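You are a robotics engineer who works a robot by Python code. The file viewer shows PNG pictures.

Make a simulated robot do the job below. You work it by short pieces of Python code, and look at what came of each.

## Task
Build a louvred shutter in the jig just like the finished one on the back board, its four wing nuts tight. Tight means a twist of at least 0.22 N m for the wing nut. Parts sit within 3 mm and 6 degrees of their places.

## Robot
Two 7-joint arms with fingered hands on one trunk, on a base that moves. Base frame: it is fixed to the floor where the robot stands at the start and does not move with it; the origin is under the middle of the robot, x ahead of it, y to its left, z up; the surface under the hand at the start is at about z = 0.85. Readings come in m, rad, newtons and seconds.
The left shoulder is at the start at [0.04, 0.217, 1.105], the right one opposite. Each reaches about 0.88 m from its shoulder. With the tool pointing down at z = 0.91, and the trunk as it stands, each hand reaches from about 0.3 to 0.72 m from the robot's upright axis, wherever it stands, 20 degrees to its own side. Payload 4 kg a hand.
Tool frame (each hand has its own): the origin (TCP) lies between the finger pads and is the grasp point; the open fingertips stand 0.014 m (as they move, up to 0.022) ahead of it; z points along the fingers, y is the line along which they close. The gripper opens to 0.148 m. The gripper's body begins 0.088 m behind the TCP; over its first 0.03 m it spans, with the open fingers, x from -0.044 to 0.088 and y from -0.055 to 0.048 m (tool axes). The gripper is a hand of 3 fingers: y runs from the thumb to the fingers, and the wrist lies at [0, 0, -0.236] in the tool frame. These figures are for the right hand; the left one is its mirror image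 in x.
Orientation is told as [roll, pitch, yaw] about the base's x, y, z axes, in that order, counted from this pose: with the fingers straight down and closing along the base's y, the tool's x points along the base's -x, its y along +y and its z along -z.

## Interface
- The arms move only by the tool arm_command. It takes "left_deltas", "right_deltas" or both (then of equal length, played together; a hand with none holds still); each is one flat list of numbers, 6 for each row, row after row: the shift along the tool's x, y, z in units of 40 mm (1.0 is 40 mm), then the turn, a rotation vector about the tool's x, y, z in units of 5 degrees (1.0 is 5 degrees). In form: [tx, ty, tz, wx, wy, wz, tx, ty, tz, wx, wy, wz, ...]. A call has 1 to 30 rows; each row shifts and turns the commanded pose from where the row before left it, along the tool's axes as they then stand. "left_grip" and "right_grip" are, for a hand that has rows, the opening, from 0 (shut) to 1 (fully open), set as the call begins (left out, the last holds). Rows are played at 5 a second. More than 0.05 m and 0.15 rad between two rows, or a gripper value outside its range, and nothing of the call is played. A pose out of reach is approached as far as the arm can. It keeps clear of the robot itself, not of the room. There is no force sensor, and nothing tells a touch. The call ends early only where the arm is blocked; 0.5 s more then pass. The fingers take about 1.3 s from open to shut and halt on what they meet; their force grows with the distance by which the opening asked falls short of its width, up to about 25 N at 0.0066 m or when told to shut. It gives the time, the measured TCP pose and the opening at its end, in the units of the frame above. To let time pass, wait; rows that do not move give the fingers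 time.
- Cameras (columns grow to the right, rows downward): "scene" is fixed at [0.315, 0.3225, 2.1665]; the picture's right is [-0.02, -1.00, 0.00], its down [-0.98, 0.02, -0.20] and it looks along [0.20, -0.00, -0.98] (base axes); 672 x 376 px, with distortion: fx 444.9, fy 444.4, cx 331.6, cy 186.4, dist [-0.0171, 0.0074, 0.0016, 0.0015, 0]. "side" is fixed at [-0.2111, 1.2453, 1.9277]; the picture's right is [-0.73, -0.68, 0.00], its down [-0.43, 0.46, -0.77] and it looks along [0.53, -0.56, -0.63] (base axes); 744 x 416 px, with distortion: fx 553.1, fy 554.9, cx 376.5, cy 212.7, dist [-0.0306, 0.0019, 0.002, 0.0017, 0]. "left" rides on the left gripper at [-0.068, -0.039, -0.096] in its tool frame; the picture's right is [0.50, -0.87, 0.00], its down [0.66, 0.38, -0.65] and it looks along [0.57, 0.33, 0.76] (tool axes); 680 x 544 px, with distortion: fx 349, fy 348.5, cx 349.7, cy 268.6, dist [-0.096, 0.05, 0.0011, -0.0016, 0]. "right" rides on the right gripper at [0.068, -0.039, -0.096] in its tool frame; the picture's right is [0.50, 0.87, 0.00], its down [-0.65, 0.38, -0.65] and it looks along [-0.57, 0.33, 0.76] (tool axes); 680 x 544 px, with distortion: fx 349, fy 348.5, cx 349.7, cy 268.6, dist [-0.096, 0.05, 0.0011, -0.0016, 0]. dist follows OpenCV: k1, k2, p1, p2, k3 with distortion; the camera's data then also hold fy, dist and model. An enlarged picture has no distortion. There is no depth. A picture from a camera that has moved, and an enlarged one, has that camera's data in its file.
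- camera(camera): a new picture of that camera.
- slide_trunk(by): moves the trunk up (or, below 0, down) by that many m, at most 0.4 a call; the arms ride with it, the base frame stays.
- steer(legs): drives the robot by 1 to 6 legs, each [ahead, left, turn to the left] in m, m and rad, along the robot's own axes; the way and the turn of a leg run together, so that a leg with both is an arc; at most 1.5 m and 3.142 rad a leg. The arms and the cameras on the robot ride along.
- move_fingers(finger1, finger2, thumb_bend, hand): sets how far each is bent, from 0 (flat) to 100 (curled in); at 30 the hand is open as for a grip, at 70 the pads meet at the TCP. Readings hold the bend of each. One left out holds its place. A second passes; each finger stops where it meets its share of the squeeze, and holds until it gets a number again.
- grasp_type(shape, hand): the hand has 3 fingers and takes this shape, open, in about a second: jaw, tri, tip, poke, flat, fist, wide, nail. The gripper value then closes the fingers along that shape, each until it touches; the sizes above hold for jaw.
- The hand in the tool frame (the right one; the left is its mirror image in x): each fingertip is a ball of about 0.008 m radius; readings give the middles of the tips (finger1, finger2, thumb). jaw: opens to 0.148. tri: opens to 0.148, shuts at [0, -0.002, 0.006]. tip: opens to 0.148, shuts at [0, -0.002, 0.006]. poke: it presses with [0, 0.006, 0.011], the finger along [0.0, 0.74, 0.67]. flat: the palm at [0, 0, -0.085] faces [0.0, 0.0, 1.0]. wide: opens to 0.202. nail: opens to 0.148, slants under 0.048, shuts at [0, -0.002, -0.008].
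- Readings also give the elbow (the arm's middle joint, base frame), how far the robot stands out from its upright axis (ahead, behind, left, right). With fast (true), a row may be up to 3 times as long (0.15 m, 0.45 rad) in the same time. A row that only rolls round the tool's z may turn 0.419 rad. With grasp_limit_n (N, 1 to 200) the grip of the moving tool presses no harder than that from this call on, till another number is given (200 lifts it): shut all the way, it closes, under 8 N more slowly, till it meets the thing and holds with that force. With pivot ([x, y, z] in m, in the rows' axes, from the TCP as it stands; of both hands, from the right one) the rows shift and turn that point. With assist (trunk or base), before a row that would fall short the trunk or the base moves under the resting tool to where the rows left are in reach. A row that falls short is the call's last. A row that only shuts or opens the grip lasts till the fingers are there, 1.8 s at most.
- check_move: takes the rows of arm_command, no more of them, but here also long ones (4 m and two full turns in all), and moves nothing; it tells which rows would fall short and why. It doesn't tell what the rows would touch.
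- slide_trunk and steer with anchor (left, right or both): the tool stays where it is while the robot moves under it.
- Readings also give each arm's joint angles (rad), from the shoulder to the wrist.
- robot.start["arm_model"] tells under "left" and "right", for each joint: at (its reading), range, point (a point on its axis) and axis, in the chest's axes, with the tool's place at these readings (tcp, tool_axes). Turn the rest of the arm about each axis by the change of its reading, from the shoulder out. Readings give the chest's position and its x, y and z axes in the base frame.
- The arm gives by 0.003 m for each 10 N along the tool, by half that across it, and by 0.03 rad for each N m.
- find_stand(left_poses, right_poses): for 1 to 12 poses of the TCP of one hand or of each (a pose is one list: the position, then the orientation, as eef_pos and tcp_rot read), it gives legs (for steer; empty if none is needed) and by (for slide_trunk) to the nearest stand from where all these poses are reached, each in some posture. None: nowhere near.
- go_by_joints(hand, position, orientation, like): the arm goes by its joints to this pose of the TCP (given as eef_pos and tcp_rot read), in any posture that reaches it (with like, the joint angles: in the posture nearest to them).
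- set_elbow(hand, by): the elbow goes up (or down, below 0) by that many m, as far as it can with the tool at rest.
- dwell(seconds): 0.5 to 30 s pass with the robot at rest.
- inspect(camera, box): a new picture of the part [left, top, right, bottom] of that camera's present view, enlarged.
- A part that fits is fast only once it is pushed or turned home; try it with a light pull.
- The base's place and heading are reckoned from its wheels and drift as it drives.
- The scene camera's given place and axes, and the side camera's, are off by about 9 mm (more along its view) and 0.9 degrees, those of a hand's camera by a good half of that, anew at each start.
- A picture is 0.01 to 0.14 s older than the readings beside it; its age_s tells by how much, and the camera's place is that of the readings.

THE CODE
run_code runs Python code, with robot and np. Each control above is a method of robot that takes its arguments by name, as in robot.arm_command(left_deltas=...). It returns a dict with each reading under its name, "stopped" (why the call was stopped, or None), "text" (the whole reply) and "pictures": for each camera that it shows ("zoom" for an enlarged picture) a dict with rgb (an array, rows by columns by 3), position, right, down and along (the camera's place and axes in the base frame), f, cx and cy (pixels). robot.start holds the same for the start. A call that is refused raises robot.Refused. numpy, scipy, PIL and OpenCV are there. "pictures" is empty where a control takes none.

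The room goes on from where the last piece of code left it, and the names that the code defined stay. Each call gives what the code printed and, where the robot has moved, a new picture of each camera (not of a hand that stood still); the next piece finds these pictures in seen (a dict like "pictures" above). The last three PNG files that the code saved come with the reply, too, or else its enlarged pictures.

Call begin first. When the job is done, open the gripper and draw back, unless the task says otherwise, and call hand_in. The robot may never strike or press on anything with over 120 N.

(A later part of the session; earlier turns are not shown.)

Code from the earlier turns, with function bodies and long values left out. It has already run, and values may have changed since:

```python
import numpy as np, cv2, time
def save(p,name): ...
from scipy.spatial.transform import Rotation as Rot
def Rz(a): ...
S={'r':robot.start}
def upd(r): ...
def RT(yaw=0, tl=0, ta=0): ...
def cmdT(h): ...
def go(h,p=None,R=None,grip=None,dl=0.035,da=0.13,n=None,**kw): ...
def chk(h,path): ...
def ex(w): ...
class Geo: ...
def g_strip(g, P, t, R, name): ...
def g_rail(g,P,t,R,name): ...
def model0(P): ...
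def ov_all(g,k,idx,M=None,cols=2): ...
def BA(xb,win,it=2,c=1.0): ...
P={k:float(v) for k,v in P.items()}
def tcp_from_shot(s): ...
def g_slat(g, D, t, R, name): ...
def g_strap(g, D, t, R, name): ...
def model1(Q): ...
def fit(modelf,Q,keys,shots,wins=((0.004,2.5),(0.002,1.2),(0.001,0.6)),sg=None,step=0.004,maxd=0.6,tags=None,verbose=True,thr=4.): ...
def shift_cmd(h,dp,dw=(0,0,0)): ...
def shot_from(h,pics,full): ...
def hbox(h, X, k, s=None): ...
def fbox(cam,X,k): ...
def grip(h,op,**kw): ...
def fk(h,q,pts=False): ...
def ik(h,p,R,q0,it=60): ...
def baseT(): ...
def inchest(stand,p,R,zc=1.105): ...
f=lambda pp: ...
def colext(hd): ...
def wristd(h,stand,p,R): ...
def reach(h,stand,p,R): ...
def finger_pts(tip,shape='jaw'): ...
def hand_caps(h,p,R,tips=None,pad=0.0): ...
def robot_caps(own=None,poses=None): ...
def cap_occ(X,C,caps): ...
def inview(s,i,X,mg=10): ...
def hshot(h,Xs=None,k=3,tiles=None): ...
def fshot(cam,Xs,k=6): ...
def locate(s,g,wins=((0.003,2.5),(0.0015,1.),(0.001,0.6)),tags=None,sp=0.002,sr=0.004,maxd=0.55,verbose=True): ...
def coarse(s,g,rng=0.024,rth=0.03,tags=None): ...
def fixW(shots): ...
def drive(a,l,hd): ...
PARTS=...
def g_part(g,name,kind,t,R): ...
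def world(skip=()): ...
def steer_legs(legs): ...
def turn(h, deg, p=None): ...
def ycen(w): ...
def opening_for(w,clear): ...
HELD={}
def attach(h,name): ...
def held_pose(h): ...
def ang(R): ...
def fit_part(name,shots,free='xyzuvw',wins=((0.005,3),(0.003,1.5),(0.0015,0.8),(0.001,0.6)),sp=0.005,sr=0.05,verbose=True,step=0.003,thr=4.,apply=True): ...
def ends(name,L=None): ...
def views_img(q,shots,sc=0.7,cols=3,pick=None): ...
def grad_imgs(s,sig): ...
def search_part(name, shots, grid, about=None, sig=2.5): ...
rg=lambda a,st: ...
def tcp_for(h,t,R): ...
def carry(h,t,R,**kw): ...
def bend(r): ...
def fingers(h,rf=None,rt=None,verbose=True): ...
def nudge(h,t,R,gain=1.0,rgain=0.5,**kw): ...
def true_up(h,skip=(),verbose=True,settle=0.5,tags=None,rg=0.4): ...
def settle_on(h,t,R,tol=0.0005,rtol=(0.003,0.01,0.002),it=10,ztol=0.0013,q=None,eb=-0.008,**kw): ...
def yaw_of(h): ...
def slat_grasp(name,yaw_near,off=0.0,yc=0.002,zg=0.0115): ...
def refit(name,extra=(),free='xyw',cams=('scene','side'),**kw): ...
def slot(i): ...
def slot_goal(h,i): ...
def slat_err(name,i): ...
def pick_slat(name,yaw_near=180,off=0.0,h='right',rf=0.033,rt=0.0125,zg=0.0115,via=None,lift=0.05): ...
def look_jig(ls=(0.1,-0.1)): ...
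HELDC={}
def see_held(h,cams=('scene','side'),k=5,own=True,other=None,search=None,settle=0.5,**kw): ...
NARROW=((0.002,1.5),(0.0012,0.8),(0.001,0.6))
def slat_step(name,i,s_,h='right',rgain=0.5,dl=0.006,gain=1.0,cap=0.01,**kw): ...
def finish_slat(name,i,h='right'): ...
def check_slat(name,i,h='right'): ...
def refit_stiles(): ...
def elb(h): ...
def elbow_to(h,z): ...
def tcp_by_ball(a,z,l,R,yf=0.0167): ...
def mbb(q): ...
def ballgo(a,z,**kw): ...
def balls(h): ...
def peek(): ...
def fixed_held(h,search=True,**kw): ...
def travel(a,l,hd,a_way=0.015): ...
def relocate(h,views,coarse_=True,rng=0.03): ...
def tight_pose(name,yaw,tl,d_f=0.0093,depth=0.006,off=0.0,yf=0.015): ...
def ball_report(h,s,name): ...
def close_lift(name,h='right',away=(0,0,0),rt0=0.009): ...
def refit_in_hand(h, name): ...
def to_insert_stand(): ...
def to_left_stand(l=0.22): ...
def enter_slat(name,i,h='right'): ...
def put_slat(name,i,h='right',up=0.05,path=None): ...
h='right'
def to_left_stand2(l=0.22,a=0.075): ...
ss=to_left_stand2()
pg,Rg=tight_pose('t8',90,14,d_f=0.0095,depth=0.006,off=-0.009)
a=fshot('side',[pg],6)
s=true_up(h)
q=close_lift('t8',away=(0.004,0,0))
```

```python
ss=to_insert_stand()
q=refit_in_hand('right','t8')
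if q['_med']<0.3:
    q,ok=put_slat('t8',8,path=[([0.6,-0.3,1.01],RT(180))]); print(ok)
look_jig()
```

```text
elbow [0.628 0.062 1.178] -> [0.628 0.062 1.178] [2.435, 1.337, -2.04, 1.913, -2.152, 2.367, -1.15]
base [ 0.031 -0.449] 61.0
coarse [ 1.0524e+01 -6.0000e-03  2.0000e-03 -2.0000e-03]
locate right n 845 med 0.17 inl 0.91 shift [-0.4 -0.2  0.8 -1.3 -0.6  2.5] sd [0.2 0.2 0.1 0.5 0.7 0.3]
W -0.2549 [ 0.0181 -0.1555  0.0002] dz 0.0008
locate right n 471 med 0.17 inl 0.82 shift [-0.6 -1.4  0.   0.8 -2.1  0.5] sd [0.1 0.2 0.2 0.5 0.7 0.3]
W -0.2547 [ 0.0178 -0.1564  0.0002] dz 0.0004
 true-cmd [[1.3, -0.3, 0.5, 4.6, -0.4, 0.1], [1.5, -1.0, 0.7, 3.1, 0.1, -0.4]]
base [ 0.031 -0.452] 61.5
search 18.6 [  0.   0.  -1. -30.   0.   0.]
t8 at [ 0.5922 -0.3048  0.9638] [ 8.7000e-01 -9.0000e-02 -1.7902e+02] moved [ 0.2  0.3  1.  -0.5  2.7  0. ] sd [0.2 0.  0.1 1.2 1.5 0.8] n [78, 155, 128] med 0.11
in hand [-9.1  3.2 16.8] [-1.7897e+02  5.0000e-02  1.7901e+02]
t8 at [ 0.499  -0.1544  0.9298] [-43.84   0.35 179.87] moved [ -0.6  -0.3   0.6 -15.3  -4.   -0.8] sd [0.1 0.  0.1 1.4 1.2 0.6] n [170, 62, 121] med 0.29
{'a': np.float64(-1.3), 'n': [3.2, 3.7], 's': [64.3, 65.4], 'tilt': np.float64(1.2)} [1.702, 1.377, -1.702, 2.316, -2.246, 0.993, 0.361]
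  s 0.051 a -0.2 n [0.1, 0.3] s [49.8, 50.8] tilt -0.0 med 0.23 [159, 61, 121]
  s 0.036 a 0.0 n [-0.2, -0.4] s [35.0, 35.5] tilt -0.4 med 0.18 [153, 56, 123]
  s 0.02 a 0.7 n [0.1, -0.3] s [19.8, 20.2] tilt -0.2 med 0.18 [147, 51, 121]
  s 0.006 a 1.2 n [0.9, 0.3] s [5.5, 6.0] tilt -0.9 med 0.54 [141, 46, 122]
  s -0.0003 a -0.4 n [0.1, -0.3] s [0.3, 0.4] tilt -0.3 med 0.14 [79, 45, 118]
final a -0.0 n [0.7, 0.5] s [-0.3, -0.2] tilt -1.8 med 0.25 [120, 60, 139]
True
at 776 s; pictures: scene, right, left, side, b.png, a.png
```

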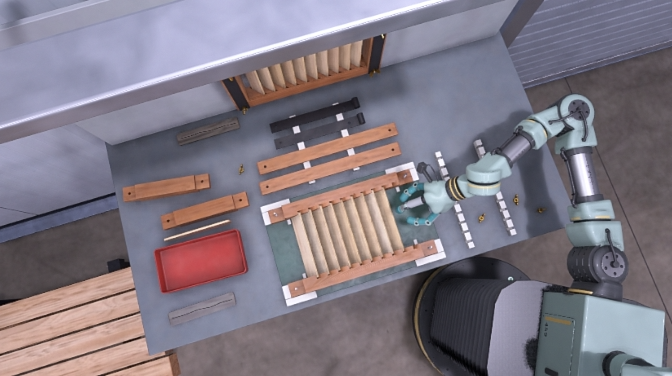

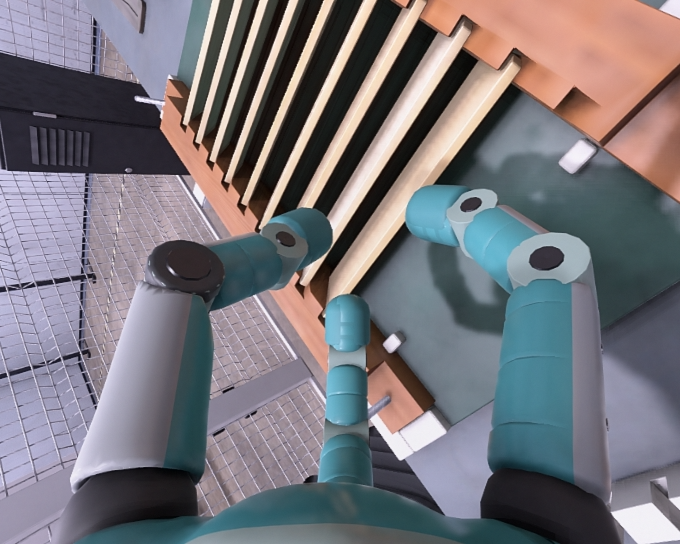

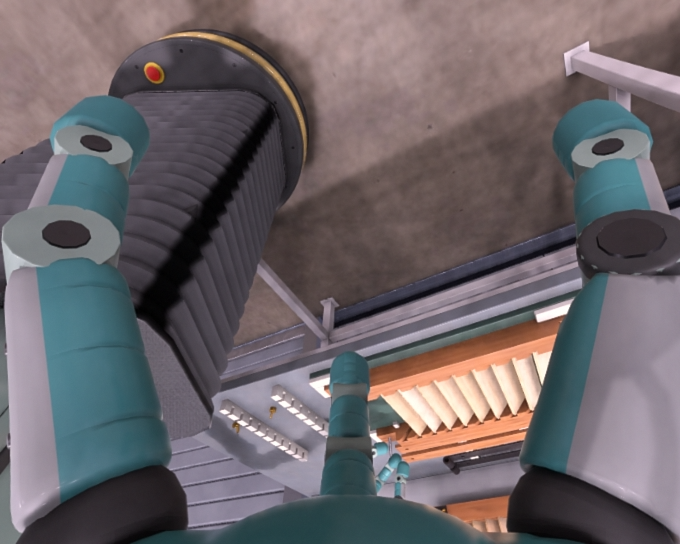

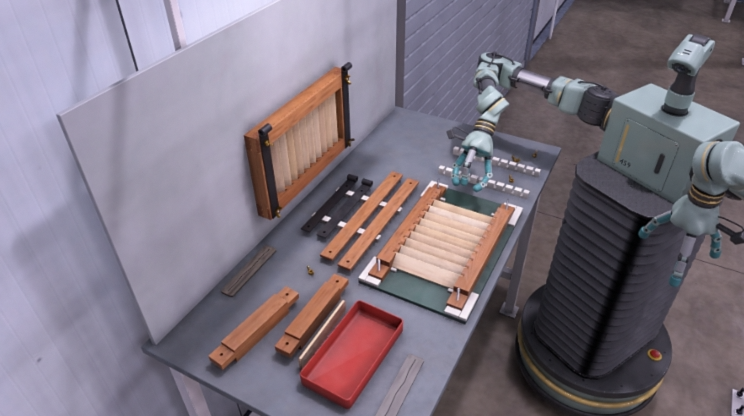

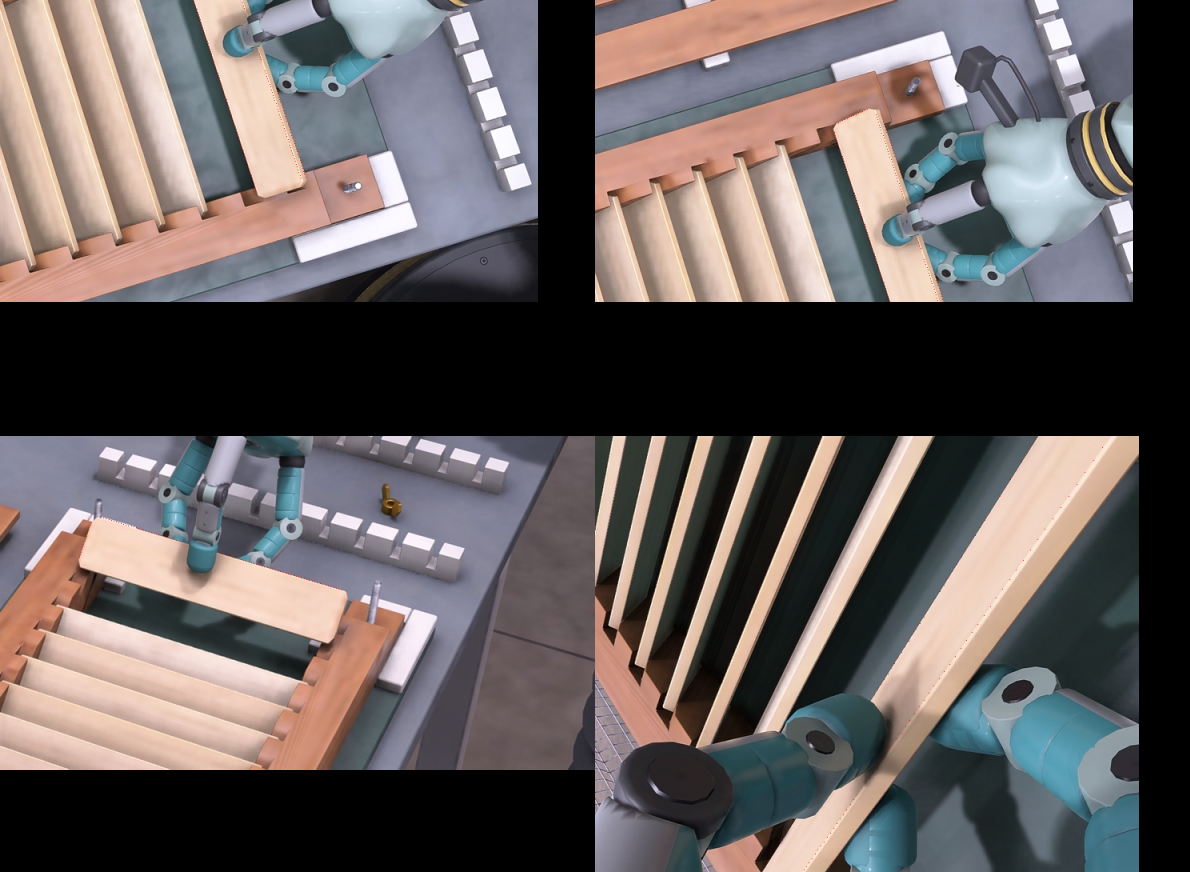

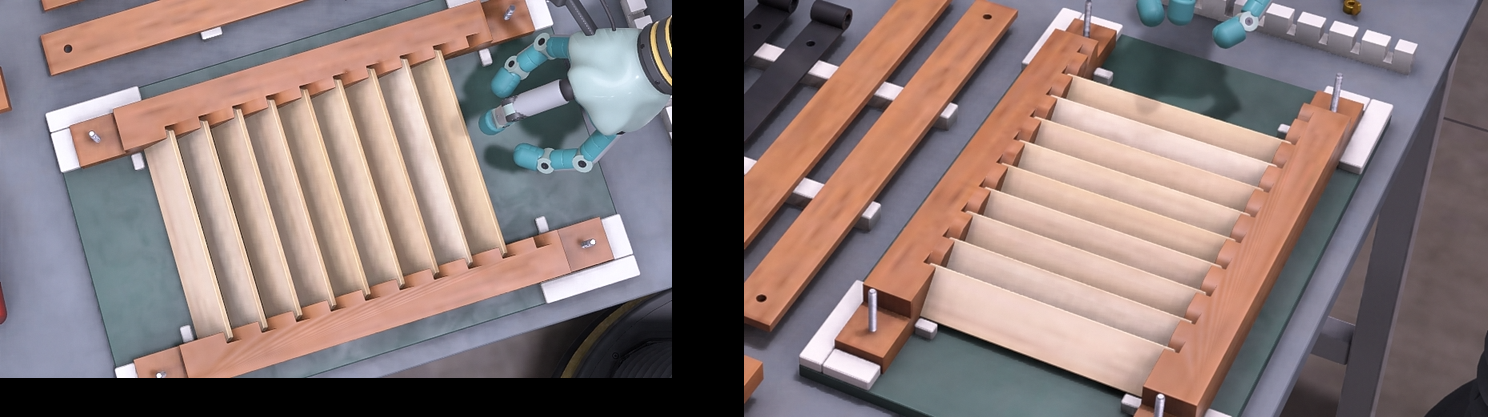

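```python
ss=to_left_stand2()
s=ss[-1]
q=refit('r1',[s],sr=0.01,sp=0.002); q=refit('t9',[s],sr=0.01,sp=0.002,wins=NARROW); q=refit('r2',[s],sr=0.01,sp=0.002,wins=NARROW)
def rail_grasp(name,yaw,depth=0.012,yc=-0.004,off=0.0):
    k,t,R=PARTS[name]; y=np.degrees(np.arctan2(R[1,0],R[0,0])); y+=180*np.round((yaw-y)/180); Rg=RT(y)
    return t+[0,0,0.0433-depth+0.006]-Rg[:,1]*yc+Rg[:,0]*off,Rg
pg,Rg=rail_grasp('r1',90)
print(pg, chk(h,[(pg+[0,0,0.1],Rg),(pg+[0,0,0.04],Rg),(pg,Rg)]))
fingers(h,0.056,0.040)
go(h,pg+[0,0,0.1],Rg); print(elb(h))
go(h,pg+[0,0,0.04],Rg); s=true_up(h); print(elb(h),S['r'][h+'_joint angles']); ball_report(h,s,'r1')
go(h,pg+[0,0,0.022],Rg,dl=0.01); s=true_up(h); ball_report(h,s,'r1')
a=fshot('side',[pg],5); save(a.pics[0],'a.png')
```

```text
elbow [ 0.589 -0.618  1.17 ] -> [ 0.574 -0.634  1.216] [2.836, 1.306, -2.492, 1.99, -1.976, 2.194, -0.86]
base [0.012 0.214] 61.6
coarse [ 1.0175e+01 -6.0000e-03 -2.0000e-03 -4.0000e-03]
locate right n 1046 med 0.12 inl 0.94 shift [ 1.1 -0.3  0.5  0.6  2.4 -4.5] sd [0.2 0.2 0.3 0.8 0.5 0.4]
W -0.2532 [ 0.0204 -0.1534  0.0002] dz 0.0005
 true-cmd [[-0.3, 1.6, 0.1, 0.3, 1.5, 3.4]]
base [0.014 0.217] 61.7
base [0.069 0.221] 62.2
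coarse [10.285  0.     0.     0.   ]
locate right n 1004 med 0.13 inl 0.94 shift [-0.1  0.6  0.2  0.5 -1.   1.1] sd [0.2 0.2 0.3 0.8 0.5 0.3]
W -0.2521 [ 0.0209 -0.1535  0.0002] dz 0.0002
locate right n 941 med 0.12 inl 0.98 shift [ 2.2 -0.6  0.3 -1.  -1.1 -1.3] sd [0.2 0.2 0.2 0.6 0.7 0.3]
W -0.2527 [ 0.0217 -0.1533  0.0002] dz 0.0002
 true-cmd [[-2.4, -1.0, -2.3, 1.3, -0.1, 2.6], [-1.3, -0.3, -0.2, -1.9, -2.7, -1.8]]
base [0.07  0.221] 62.2
r1 at [0.6844 0.3979 0.85  ] [ 0.    0.   89.45] moved [-0.  0.  0.  0.  0. -0.] sd [0.  0.1 0.3] n [71, 360, 245] med 0.12
t9 at [0.6341 0.4345 0.8698] [ 0.    0.   90.03] moved [-0.  0.  0.  0.  0.  0.] sd [0.  0.2 0.6] n [60, 209, 125] med 0.23
r2 at [0.786  0.4932 0.85  ] [ 0.    0.   82.66] moved [-0.  -0.1  0.   0.   0.  -0.5] sd [0.  0.1 0.4] n [198, 369, 30] med 0.09
[0.68039336 0.39793581 0.8873    ] every row is in reach
right fingertips at the last pose, as now bent (base frame): [[0.49, 0.663, 0.881], [0.474, 0.727, 0.882], [0.538, 0.709, 0.881]]
tips [[47.7, 27.2, 5.4], [-47.8, 28.1, 6.0], [-0.4, -41.2, 6.2]] [44.0, 44.0, 52.0]
[0.644 0.125 1.165]
true-cmd [ 2.1 -0.9  1.6 -3.8  4.   1.3] n 337 med 0.27 inl 0.82
[0.646 0.119 1.14 ] [1.834, 1.25, -1.724, 1.721, -2.15, 2.028, 0.887]
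balls in r1 [[-49.4, 30.1, 72.4], [47.8, 29.6, 72.4], [-0.4, -39.3, 72.5]]
true-cmd [-0.6 -0.3 -0.1 -3.3  4.5  1.1] n 343 med 0.32 inl 0.79
balls in r1 [[-48.8, 32.8, 52.7], [48.4, 32.3, 52.8], [0.1, -36.6, 52.8]]
at 801 s; pictures: scene, right, left, side, a.png
```

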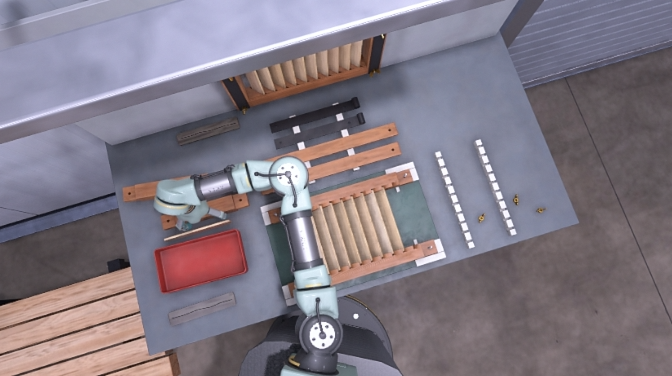

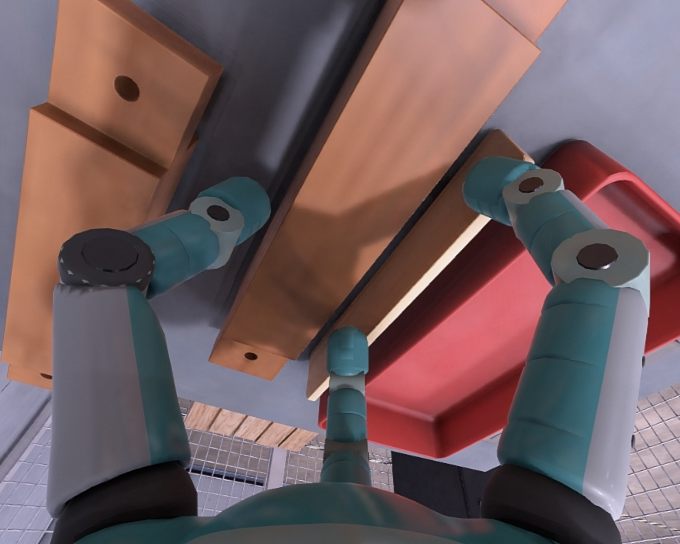

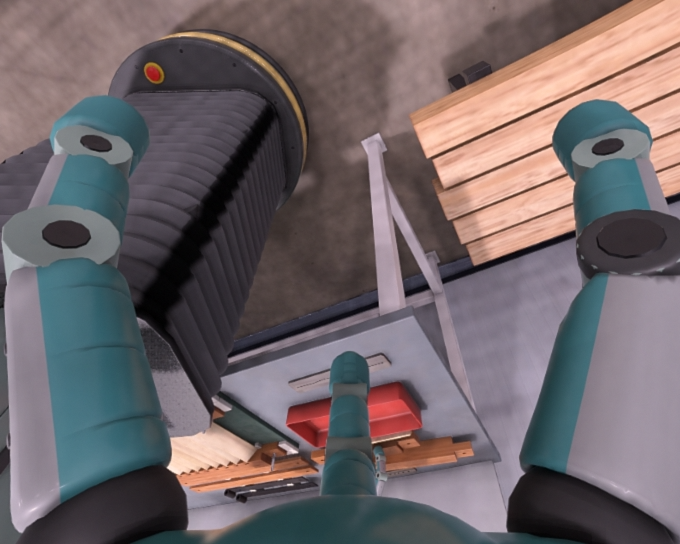

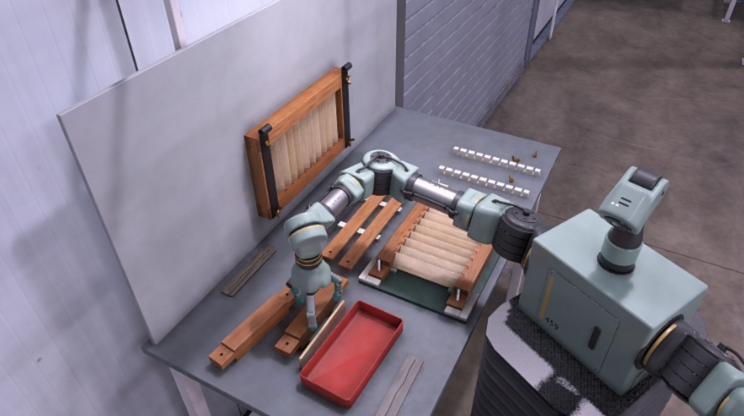

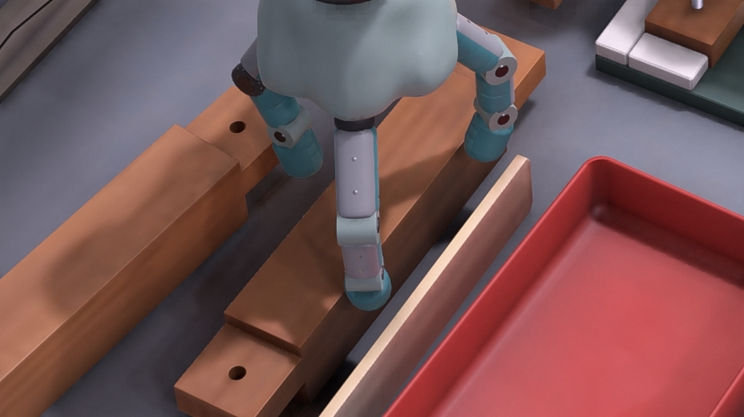

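```python
go(h,pg+[0,0,0.008],Rg,dl=0.005); s=true_up(h); ball_report(h,s,'r1')
go(h,pg,Rg,dl=0.004); upd(robot.dwell(seconds=0.5))
fingers(h,0.039,0.040); fingers(h,None,0.0275); upd(robot.dwell(seconds=0.7))
attach(h,'r1'); HELDC[h]=None
p,R=cmdT(h); go(h,p+[0,0,0.012],dl=0.004); go(h,p+[0.003,0,0.06],dl=0.012)
q=see_held(h,sr=0.03,sp=0.002,search=dict(x=rg(0.004,0.001),z=rg(0.003,0.001),v=rg(0.06,0.03)))
print(np.round(HELD[h][1]*1000,1),ang(HELD[h][2]), S['r']['right_fingertips'])
save(views_img(q,q['shots'],0.8,2,[0,1,2,8]),'b.png')
```

```text
true-cmd [-0.1  0.4  0.4  2.8  4.6  1.9] n 283 med 0.30 inl 0.80
balls in r1 [[-48.1, 32.3, 38.9], [49.1, 31.9, 39.5], [0.9, -37.0, 39.3]]
tips [[34.1, 19.3, 5.4], [-37.5, 19.9, 5.9], [-0.4, -41.2, 6.2]] [53.0, 51.0, 52.0]
tips [[35.4, 21.4, 5.5], [-33.8, 22.3, 6.0], [-0.4, -30.0, 7.2]] [52.0, 52.0, 58.0]
search 14.9 [ -1.   0.   2.   0. -30.   0.]
r1 at [0.6883 0.3964 0.9089] [-5.60e-01 -9.00e-02  9.02e+01] moved [ 1.9 -1.5 -3.1  1.3 20.2 13.1] sd [0.1 0.1 0.1 0.6 3.2 0.5] n [9, 240, 97] med 0.31
[ 1.5 -4.9 38.4] [1.7944e+02 9.0000e-02 1.7925e+02] [[0.0354, 0.0214, 0.0055], [-0.0338, 0.0223, 0.006], [0.0002, -0.0317, 0.0067]]
at 810 s; pictures: scene, right, side, b.png
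```

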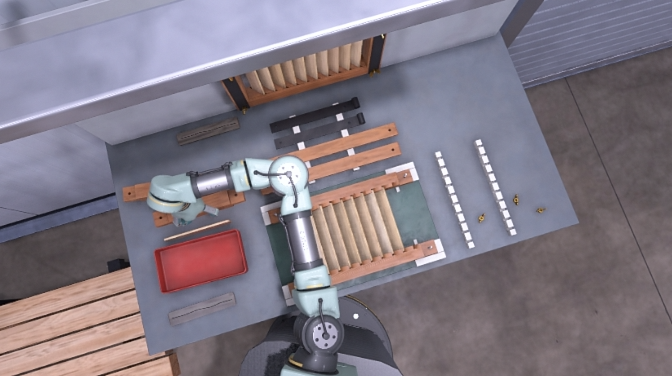

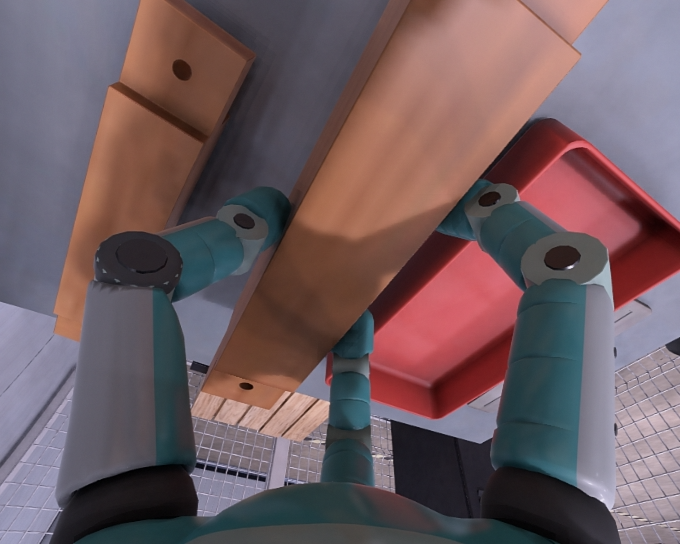

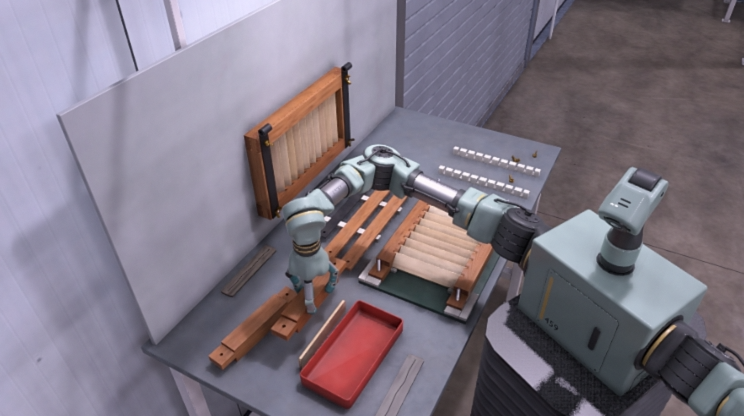

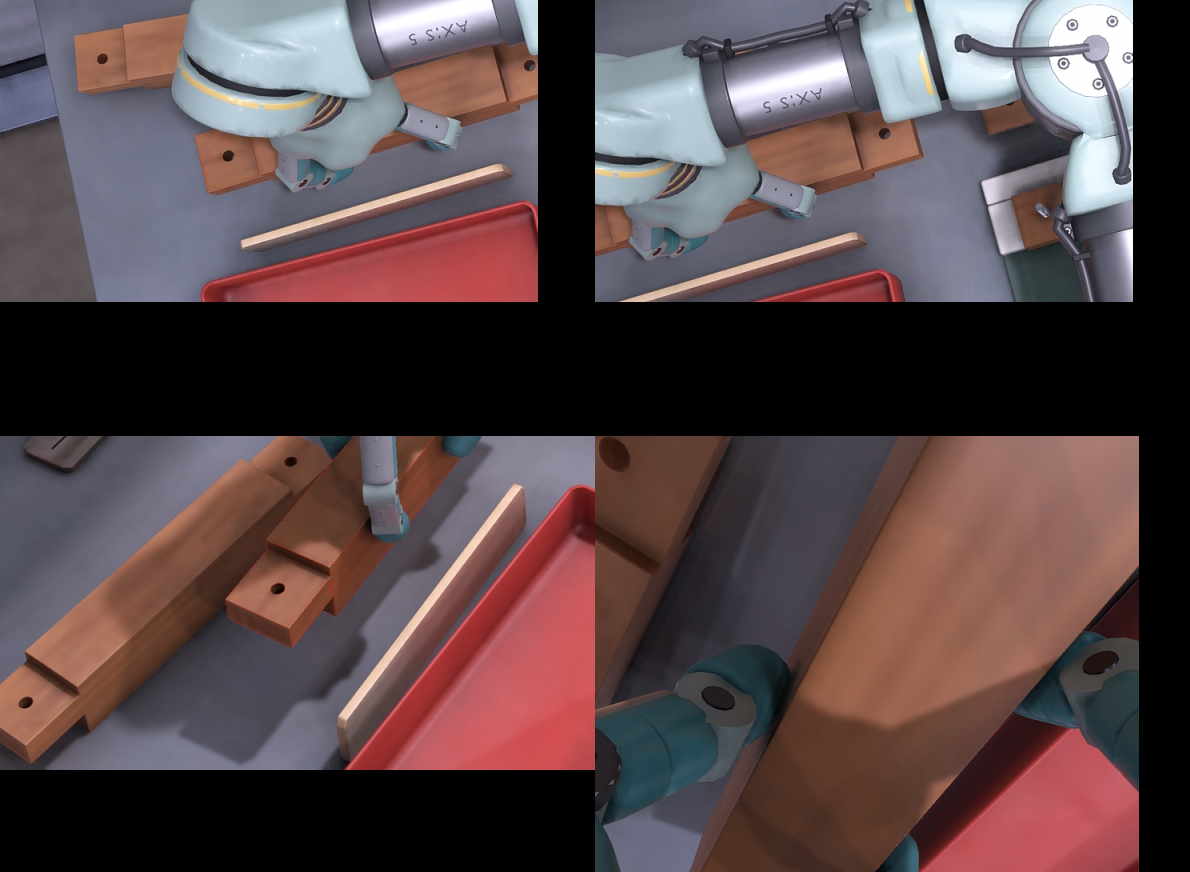

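```python
p,R=cmdT(h); go(h,p+[0,0,0.06]); go(h,[0.64,0.33,1.04],RT(180)); elbow_to(h,1.2)
travel(0.03,-0.10,62)
ss=relocate(h,[([0.6,0.10,1.03],RT(180)),([0.52,0.2,1.02],RT(180))])
print(elb(h),S['r'][h+'_joint angles'])
q=see_held(h,sr=0.02,sp=0.002); print(np.round(HELD[h][1]*1000,1),ang(HELD[h][2]))
save(views_img(q,q['shots'],0.8,2,[0,1,2,3]),'b.png')
```

```text
elbow [0.63  0.063 1.182] -> [0.63  0.063 1.182] [2.449, 1.328, -2.033, 1.895, -2.161, 2.391, -0.819]
base [ 0.033 -0.096] 61.5
coarse [ 6.79e+00 -6.00e-03  2.00e-03  4.00e-03]
locate right n 618 med 0.12 inl 0.94 shift [ 0.2  0.4 -0.2 -0.7 -1.1 -1.2] sd [0.3 0.2 0.2 0.5 0.9 0.4]
W -0.2479 [ 0.0208 -0.159   0.0002] dz -0.0002
locate right n 290 med 0.09 inl 0.98 shift [ 0.   1.1  0.5  0.2 -1.5 -1.2] sd [0.3 0.2 0.3 1.  0.9 0.7]
W -0.2485 [ 0.0205 -0.1581  0.0002] dz 0.0002
 true-cmd [[-2.7, 3.1, 0.8, 4.6, -0.6, -1.3], [-1.3, 1.6, -0.4, 5.4, -1.7, 3.2]]
base [ 0.032 -0.101] 61.7
[ 0.575 -0.075  1.218] [2.04, 0.831, -1.787, 1.662, -1.944, 2.054, -0.377]
r1 at [0.5205 0.2074 0.9779] [-9.0000e-02  2.1000e-01 -1.7976e+02] moved [ -0.4   0.4  -4.4  -6.9  -1.7 -11.4] sd [0.1 0.1 0.1 2.4 0.8 0.6] n [69, 297, 97] med 0.27
[ 2.4 -4.2 42.3] [-1.7980e+02 -1.4000e-01  1.7978e+02]
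at 822 s; pictures: scene, right, left, side, b.png
```

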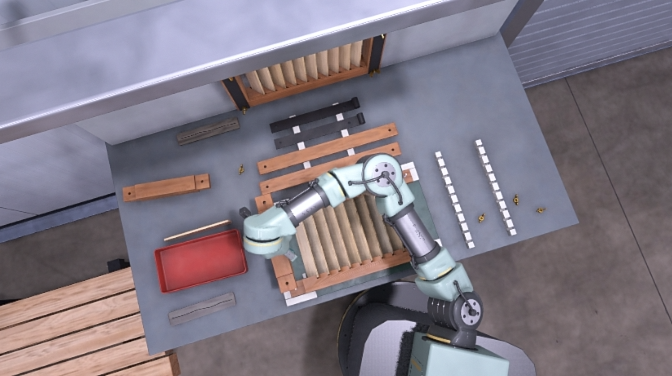

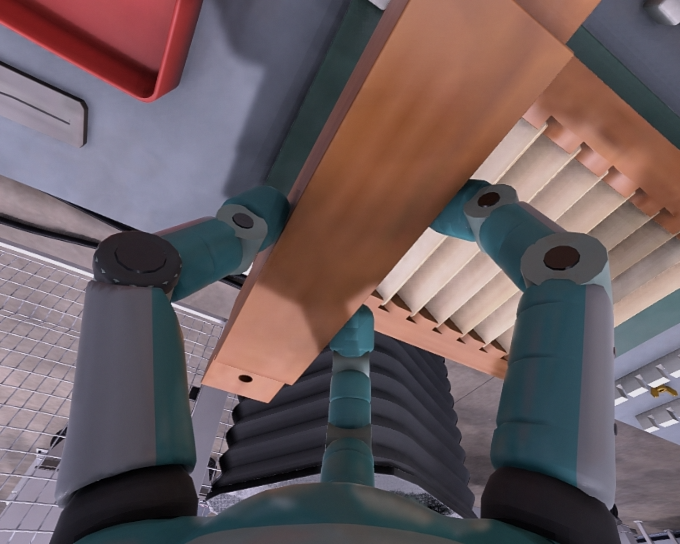

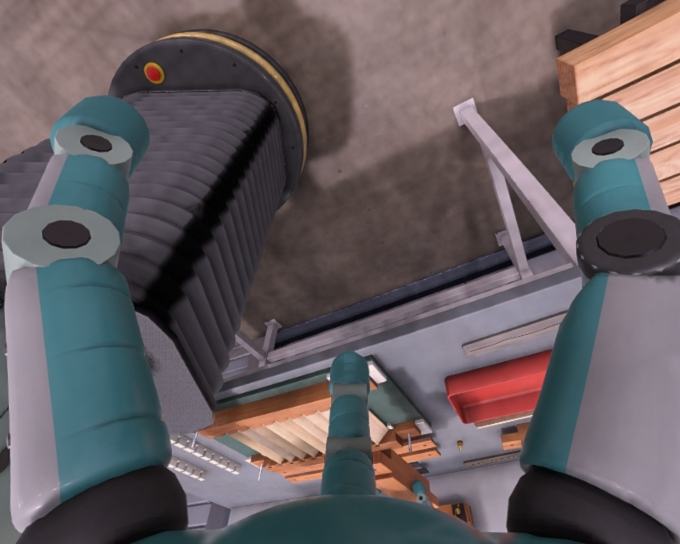

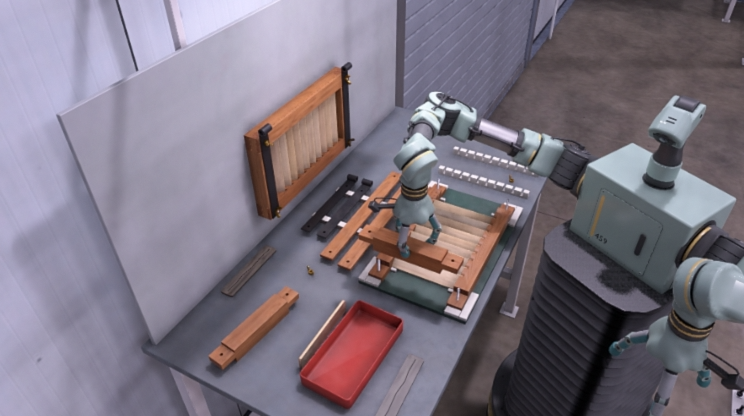

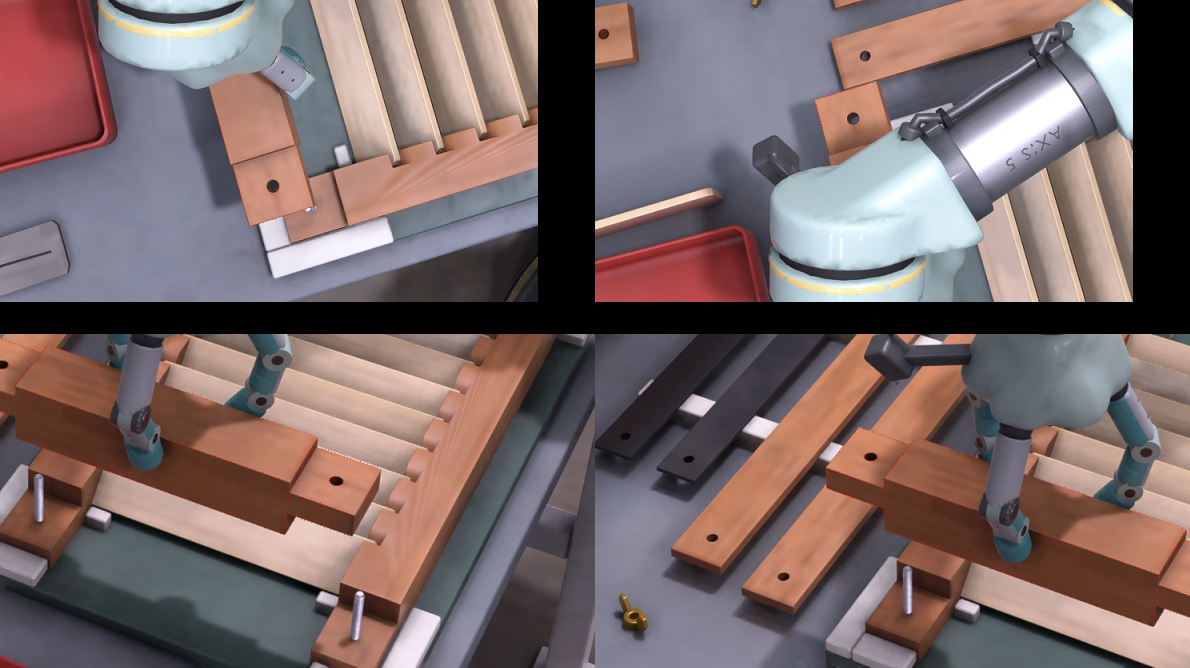

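```python
def stud(name,side):
    k,t,R=PARTS[name]; c=[t+R[:,0]*P['Su'],t-R[:,0]*P['Su']]; return max(c,key=lambda x:side*x[1])
def cross_goal(h,side,z,dl=0.0):
    a,b=stud('A',side),stud('B',side); m=(a+b)/2; yaw=np.arctan2(b[1]-a[1],b[0]-a[0]); R=Rz(yaw)
    if PARTS[HELD[h][0]][2][0,0]<0: R=Rz(yaw+np.pi)
    return np.array([m[0],m[1]+side*dl,z]),R
def hole_err(name,side,u):
    k,t,R=PARTS[name]; hs=sorted([t+R[:,0]*u,t-R[:,0]*u],key=lambda x:x[0])
    return [np.round(np.r_[(x-stud(n,side))[:2]*1000,x[2]*1000],1).tolist() for x,n in zip(hs,'AB')]
t,R=cross_goal(h,1,0.914,0.0004); print(t)
carry(h,t+[0,0,0.01],R,dl=0.02); carry(h,t,R,dl=0.01)
q=see_held(h,sr=0.01,sp=0.0015); print(np.round(HELD[h][1]*1000,1),ang(HELD[h][2]),hole_err('r1',1,0.11),S['r']['right_fingertips'])
save(views_img(q,q['shots'],0.8,2,[0,1,2,3]),'b.png')
```

```text
[0.50035171 0.19908143 0.914     ]
r1 at [0.5008 0.199  0.9149] [-7.0000e-02  3.8000e-01  1.7985e+02] moved [ 0.6  0.5  0.7  3.3 -3.7  2. ] sd [0.1 0.1 0.1 2.3 0.8 0.6] n [73, 296, 97] med 0.13
[ 2.9 -4.1 41.4] [-179.88   -0.52  179.94] [[0.4, 0.6, 914.2], [0.5, -0.0, 915.7]] [[0.0339, 0.0211, 0.0065], [-0.0323, 0.0214, 0.0062], [0.0002, -0.0317, 0.0067]]
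at 825 s; pictures: scene, right, side, b.png
```

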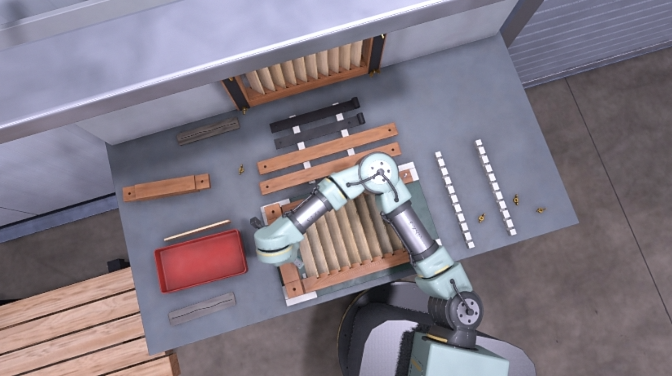

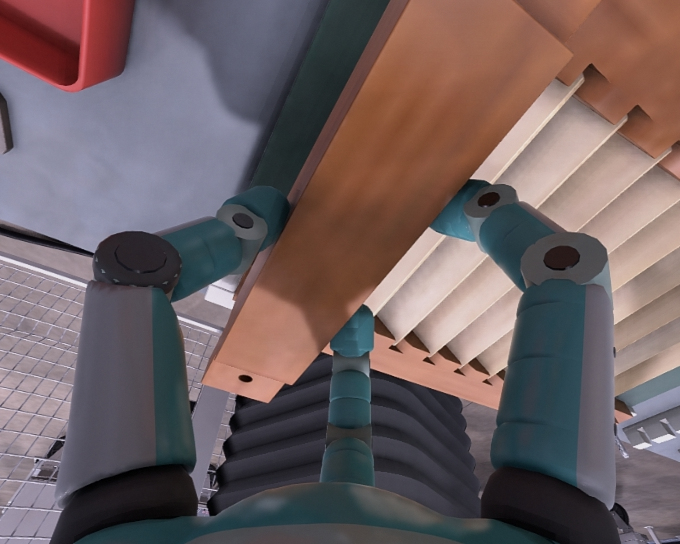

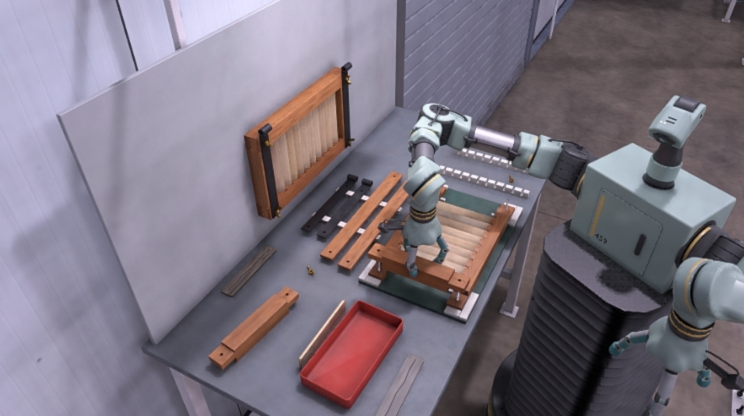

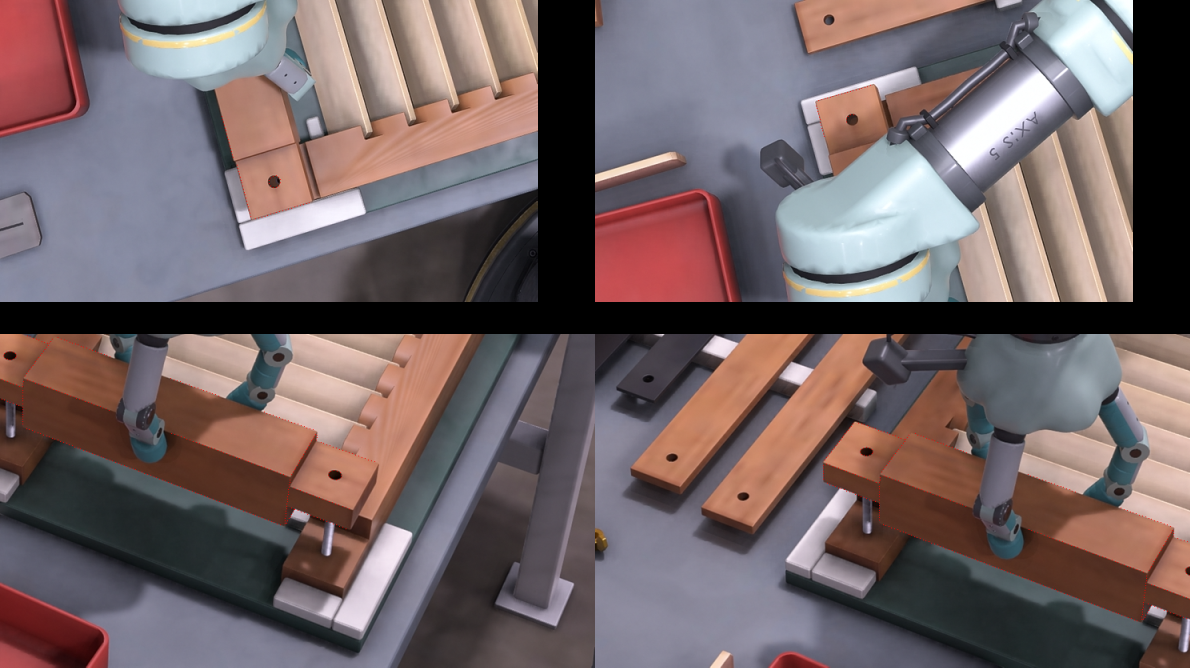

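```python
def cross_step(h,side,z,u=0.11,dl=0.0004,gain=0.7,rgain=0.3,step=0.004,**kw):
    name=HELD[h][0]; t,R=cross_goal(h,side,z,dl); k,t0,R0_=PARTS[name]; w=Rot.from_matrix(R@R0_.T).as_rotvec()
    tt=t0+gain*(t-t0); tt[2]=z; carry(h,tt,ex(rgain*w)@R0_,dl=step)
    q=see_held(h,sr=0.01,sp=0.0015,verbose=False,**kw)
    print('z %.4f'%z,'holes',hole_err(name,side,u),'ang',ang(PARTS[name][2]),'med %.2f'%q['_med'],'inhand',np.round(HELD[h][1]*1000,1)); return q
q=cross_step(h,1,0.909)
he=np.array(hole_err('r1',1,0.11))
if np.abs(he[:,:2]).max()<1.0:
    q=cross_step(h,1,0.899)
    if abs(q['t'][2]-0.899)<0.002: q=cross_step(h,1,0.884)
save(views_img(q,q['shots'],0.8,2,[0,1,2,3]),'b.png')
```

```text
z 0.9090 holes [[1.0, 0.7, 908.7], [1.2, -0.4, 909.5]] ang [-1.0000e-02  2.0000e-01  1.7971e+02] med 0.32 inhand [ 3.8 -3.9 41.3]
at 826 s; pictures: scene, right, side, b.png
```

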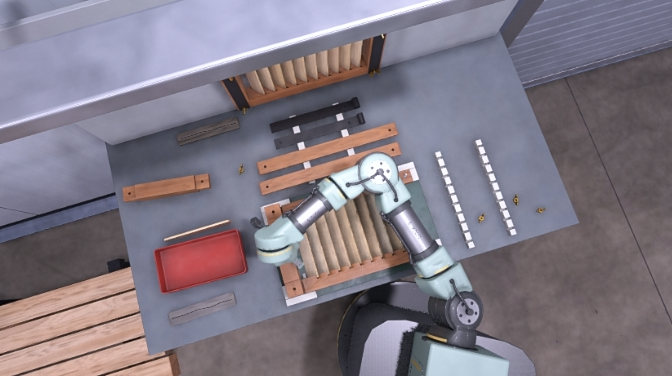

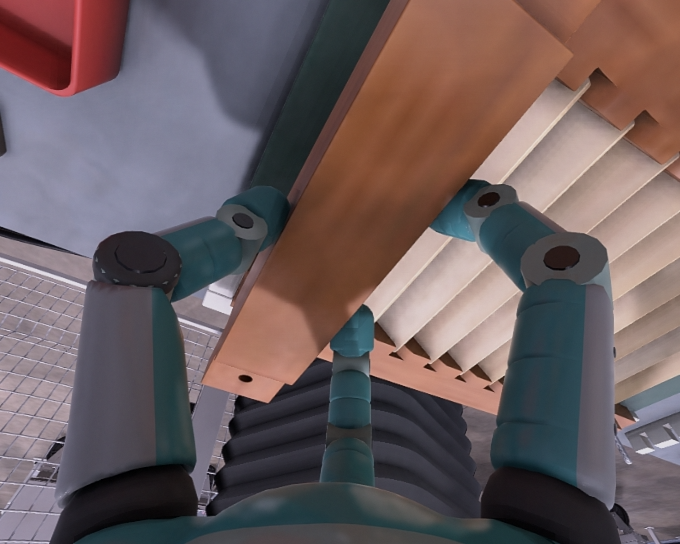

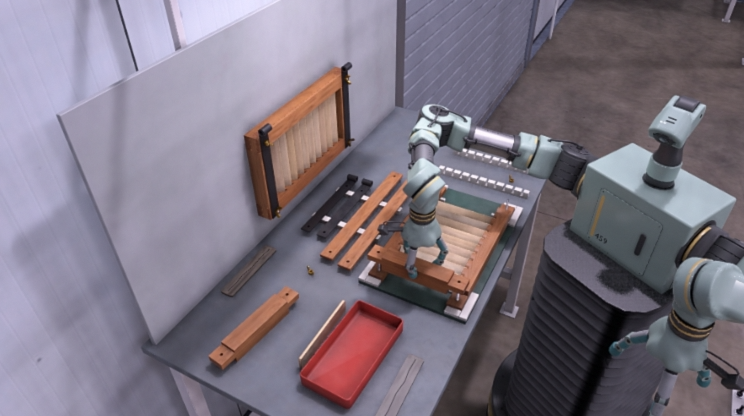

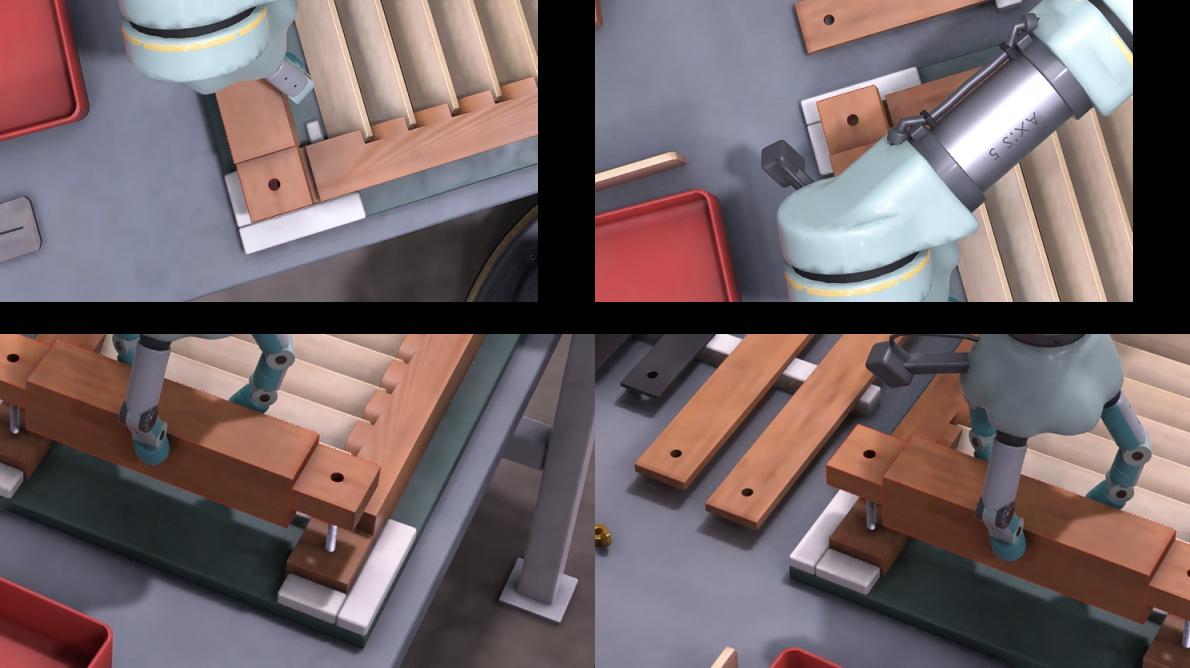

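```python
sh=[fshot(c,ends('r1',0.1),6) for c in('scene','side')]
q=fit_part('r1',sh,sr=0.01,sp=0.0015,wins=((0.002,1.5),)+NARROW,apply=True); print(hole_err('r1',1,0.11))
q=fit_part('r1',sh,sr=0.01,sp=0.0015,wins=NARROW,apply=True); print(hole_err('r1',1,0.11), NARROW)
save(views_img(q,sh,1,2),'b.png')
```

```text
r1 at [0.5014 0.1993 0.9092] [ -0.24   0.31 179.83] moved [-0.   0.5  0.2  3.9 -1.9  2.1] sd [0.1 0.1 0.1 2.2 0.8 0.7] n [73, 294] med 0.17
[[0.9, 1.0, 908.6], [1.1, 0.3, 909.8]]
r1 at [0.5014 0.1993 0.9092] [ -0.25   0.31 179.83] moved [-0.   0.   0.   0.3 -0.   0. ] sd [0.1 0.1 0.1 2.2 0.8 0.7] n [73, 294] med 0.16
[[0.9, 1.0, 908.6], [1.1, 0.3, 909.8]] ((0.002, 1.5), (0.0012, 0.8), (0.001, 0.6))
at 826 s; pictures: b.png
```

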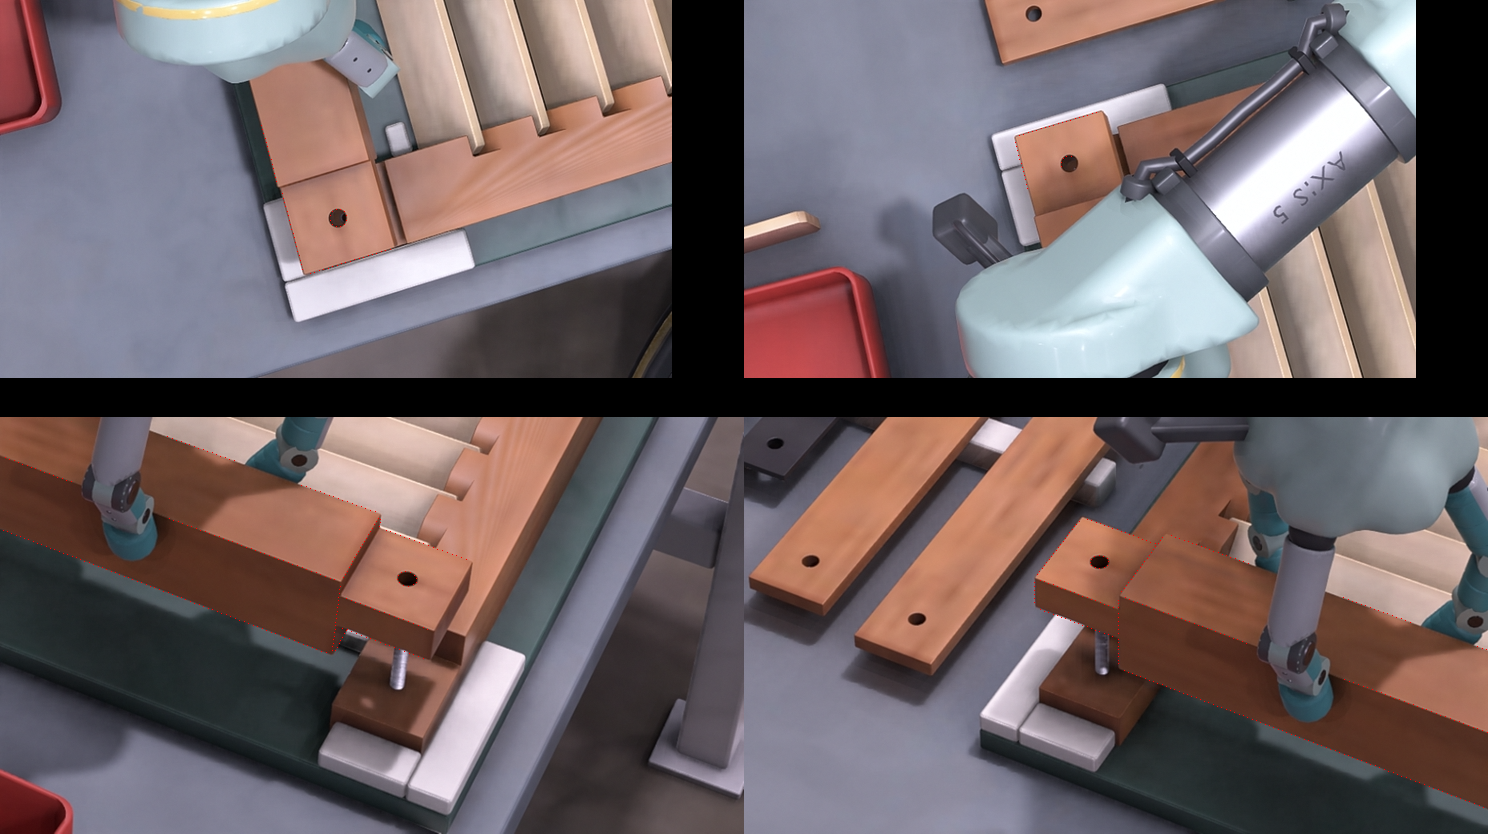

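```python
def see_fixed(h,L=None,k=6,sr=0.01,sp=0.0015,wins=((0.003,2),)+NARROW,settle=0.5,verbose=False,free='xyzuvw'):
    if settle: upd(robot.dwell(seconds=settle))
    name=HELD[h][0]; held_pose(h); sh=[fshot(c,ends(name,L),k) for c in('scene','side')]
    q=fit_part(name,sh,free,sr=sr,sp=sp,wins=wins,verbose=verbose); attach(h,name); q['shots']=sh; return q
def cross_step(h,side,z,u=0.11,dl=0.0004,gain=0.7,rgain=0.3,step=0.004,L=0.1,**kw):
    name=HELD[h][0]; t,R=cross_goal(h,side,z,dl); k,t0,R0_=PARTS[name]; w=Rot.from_matrix(R@R0_.T).as_rotvec()
    tt=t0+gain*(t-t0); tt[2]=z; carry(h,tt,ex(rgain*w)@R0_,dl=step)
    q=see_fixed(h,L,**kw)
    print('z %.4f'%z,'holes',hole_err(name,side,u),'ang',np.round(ang(PARTS[name][2]),2).tolist(),'med %.2f'%q['_med'],'inhand',np.round(HELD[h][1]*1000,1)); return q
attach(h,'r1')
for i in range(4):
    q=cross_step(h,1,0.909,gain=0.8); he=np.array(hole_err('r1',1,0.11))
    if np.abs(he[:,0]).max()<0.6 and np.abs(he[:,1]-0.3).max()<0.7: break
q=cross_step(h,1,0.899)
if abs(q['t'][2]-0.899)<0.002: q=cross_step(h,1,0.884)
save(views_img(q,q['shots'],1,2),'b.png')
```

```text
z 0.9090 holes [[-0.7, 0.4, 908.9], [-0.5, -0.4, 909.4]] ang [0.27, 0.14, 179.82] med 0.15 inhand [ 3.  -3.9 41. ]
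z 0.9090 holes [[-0.4, 0.5, 908.8], [-0.2, -0.3, 909.4]] ang [0.29, 0.14, 179.82] med 0.15 inhand [ 2.8 -3.7 40.9]
z 0.8990 holes [[0.4, 0.4, 899.2], [0.6, 1.0, 898.4]] ang [-0.07, -0.19, -179.85] med 0.19 inhand [ 3.4 -4.1 41.1]
z 0.8840 holes [[-0.2, 0.2, 884.3], [-0.0, 0.9, 883.7]] ang [-0.09, -0.17, -179.81] med 0.17 inhand [ 3.1 -4.1 41.1]
at 831 s; pictures: scene, right, side, b.png
```

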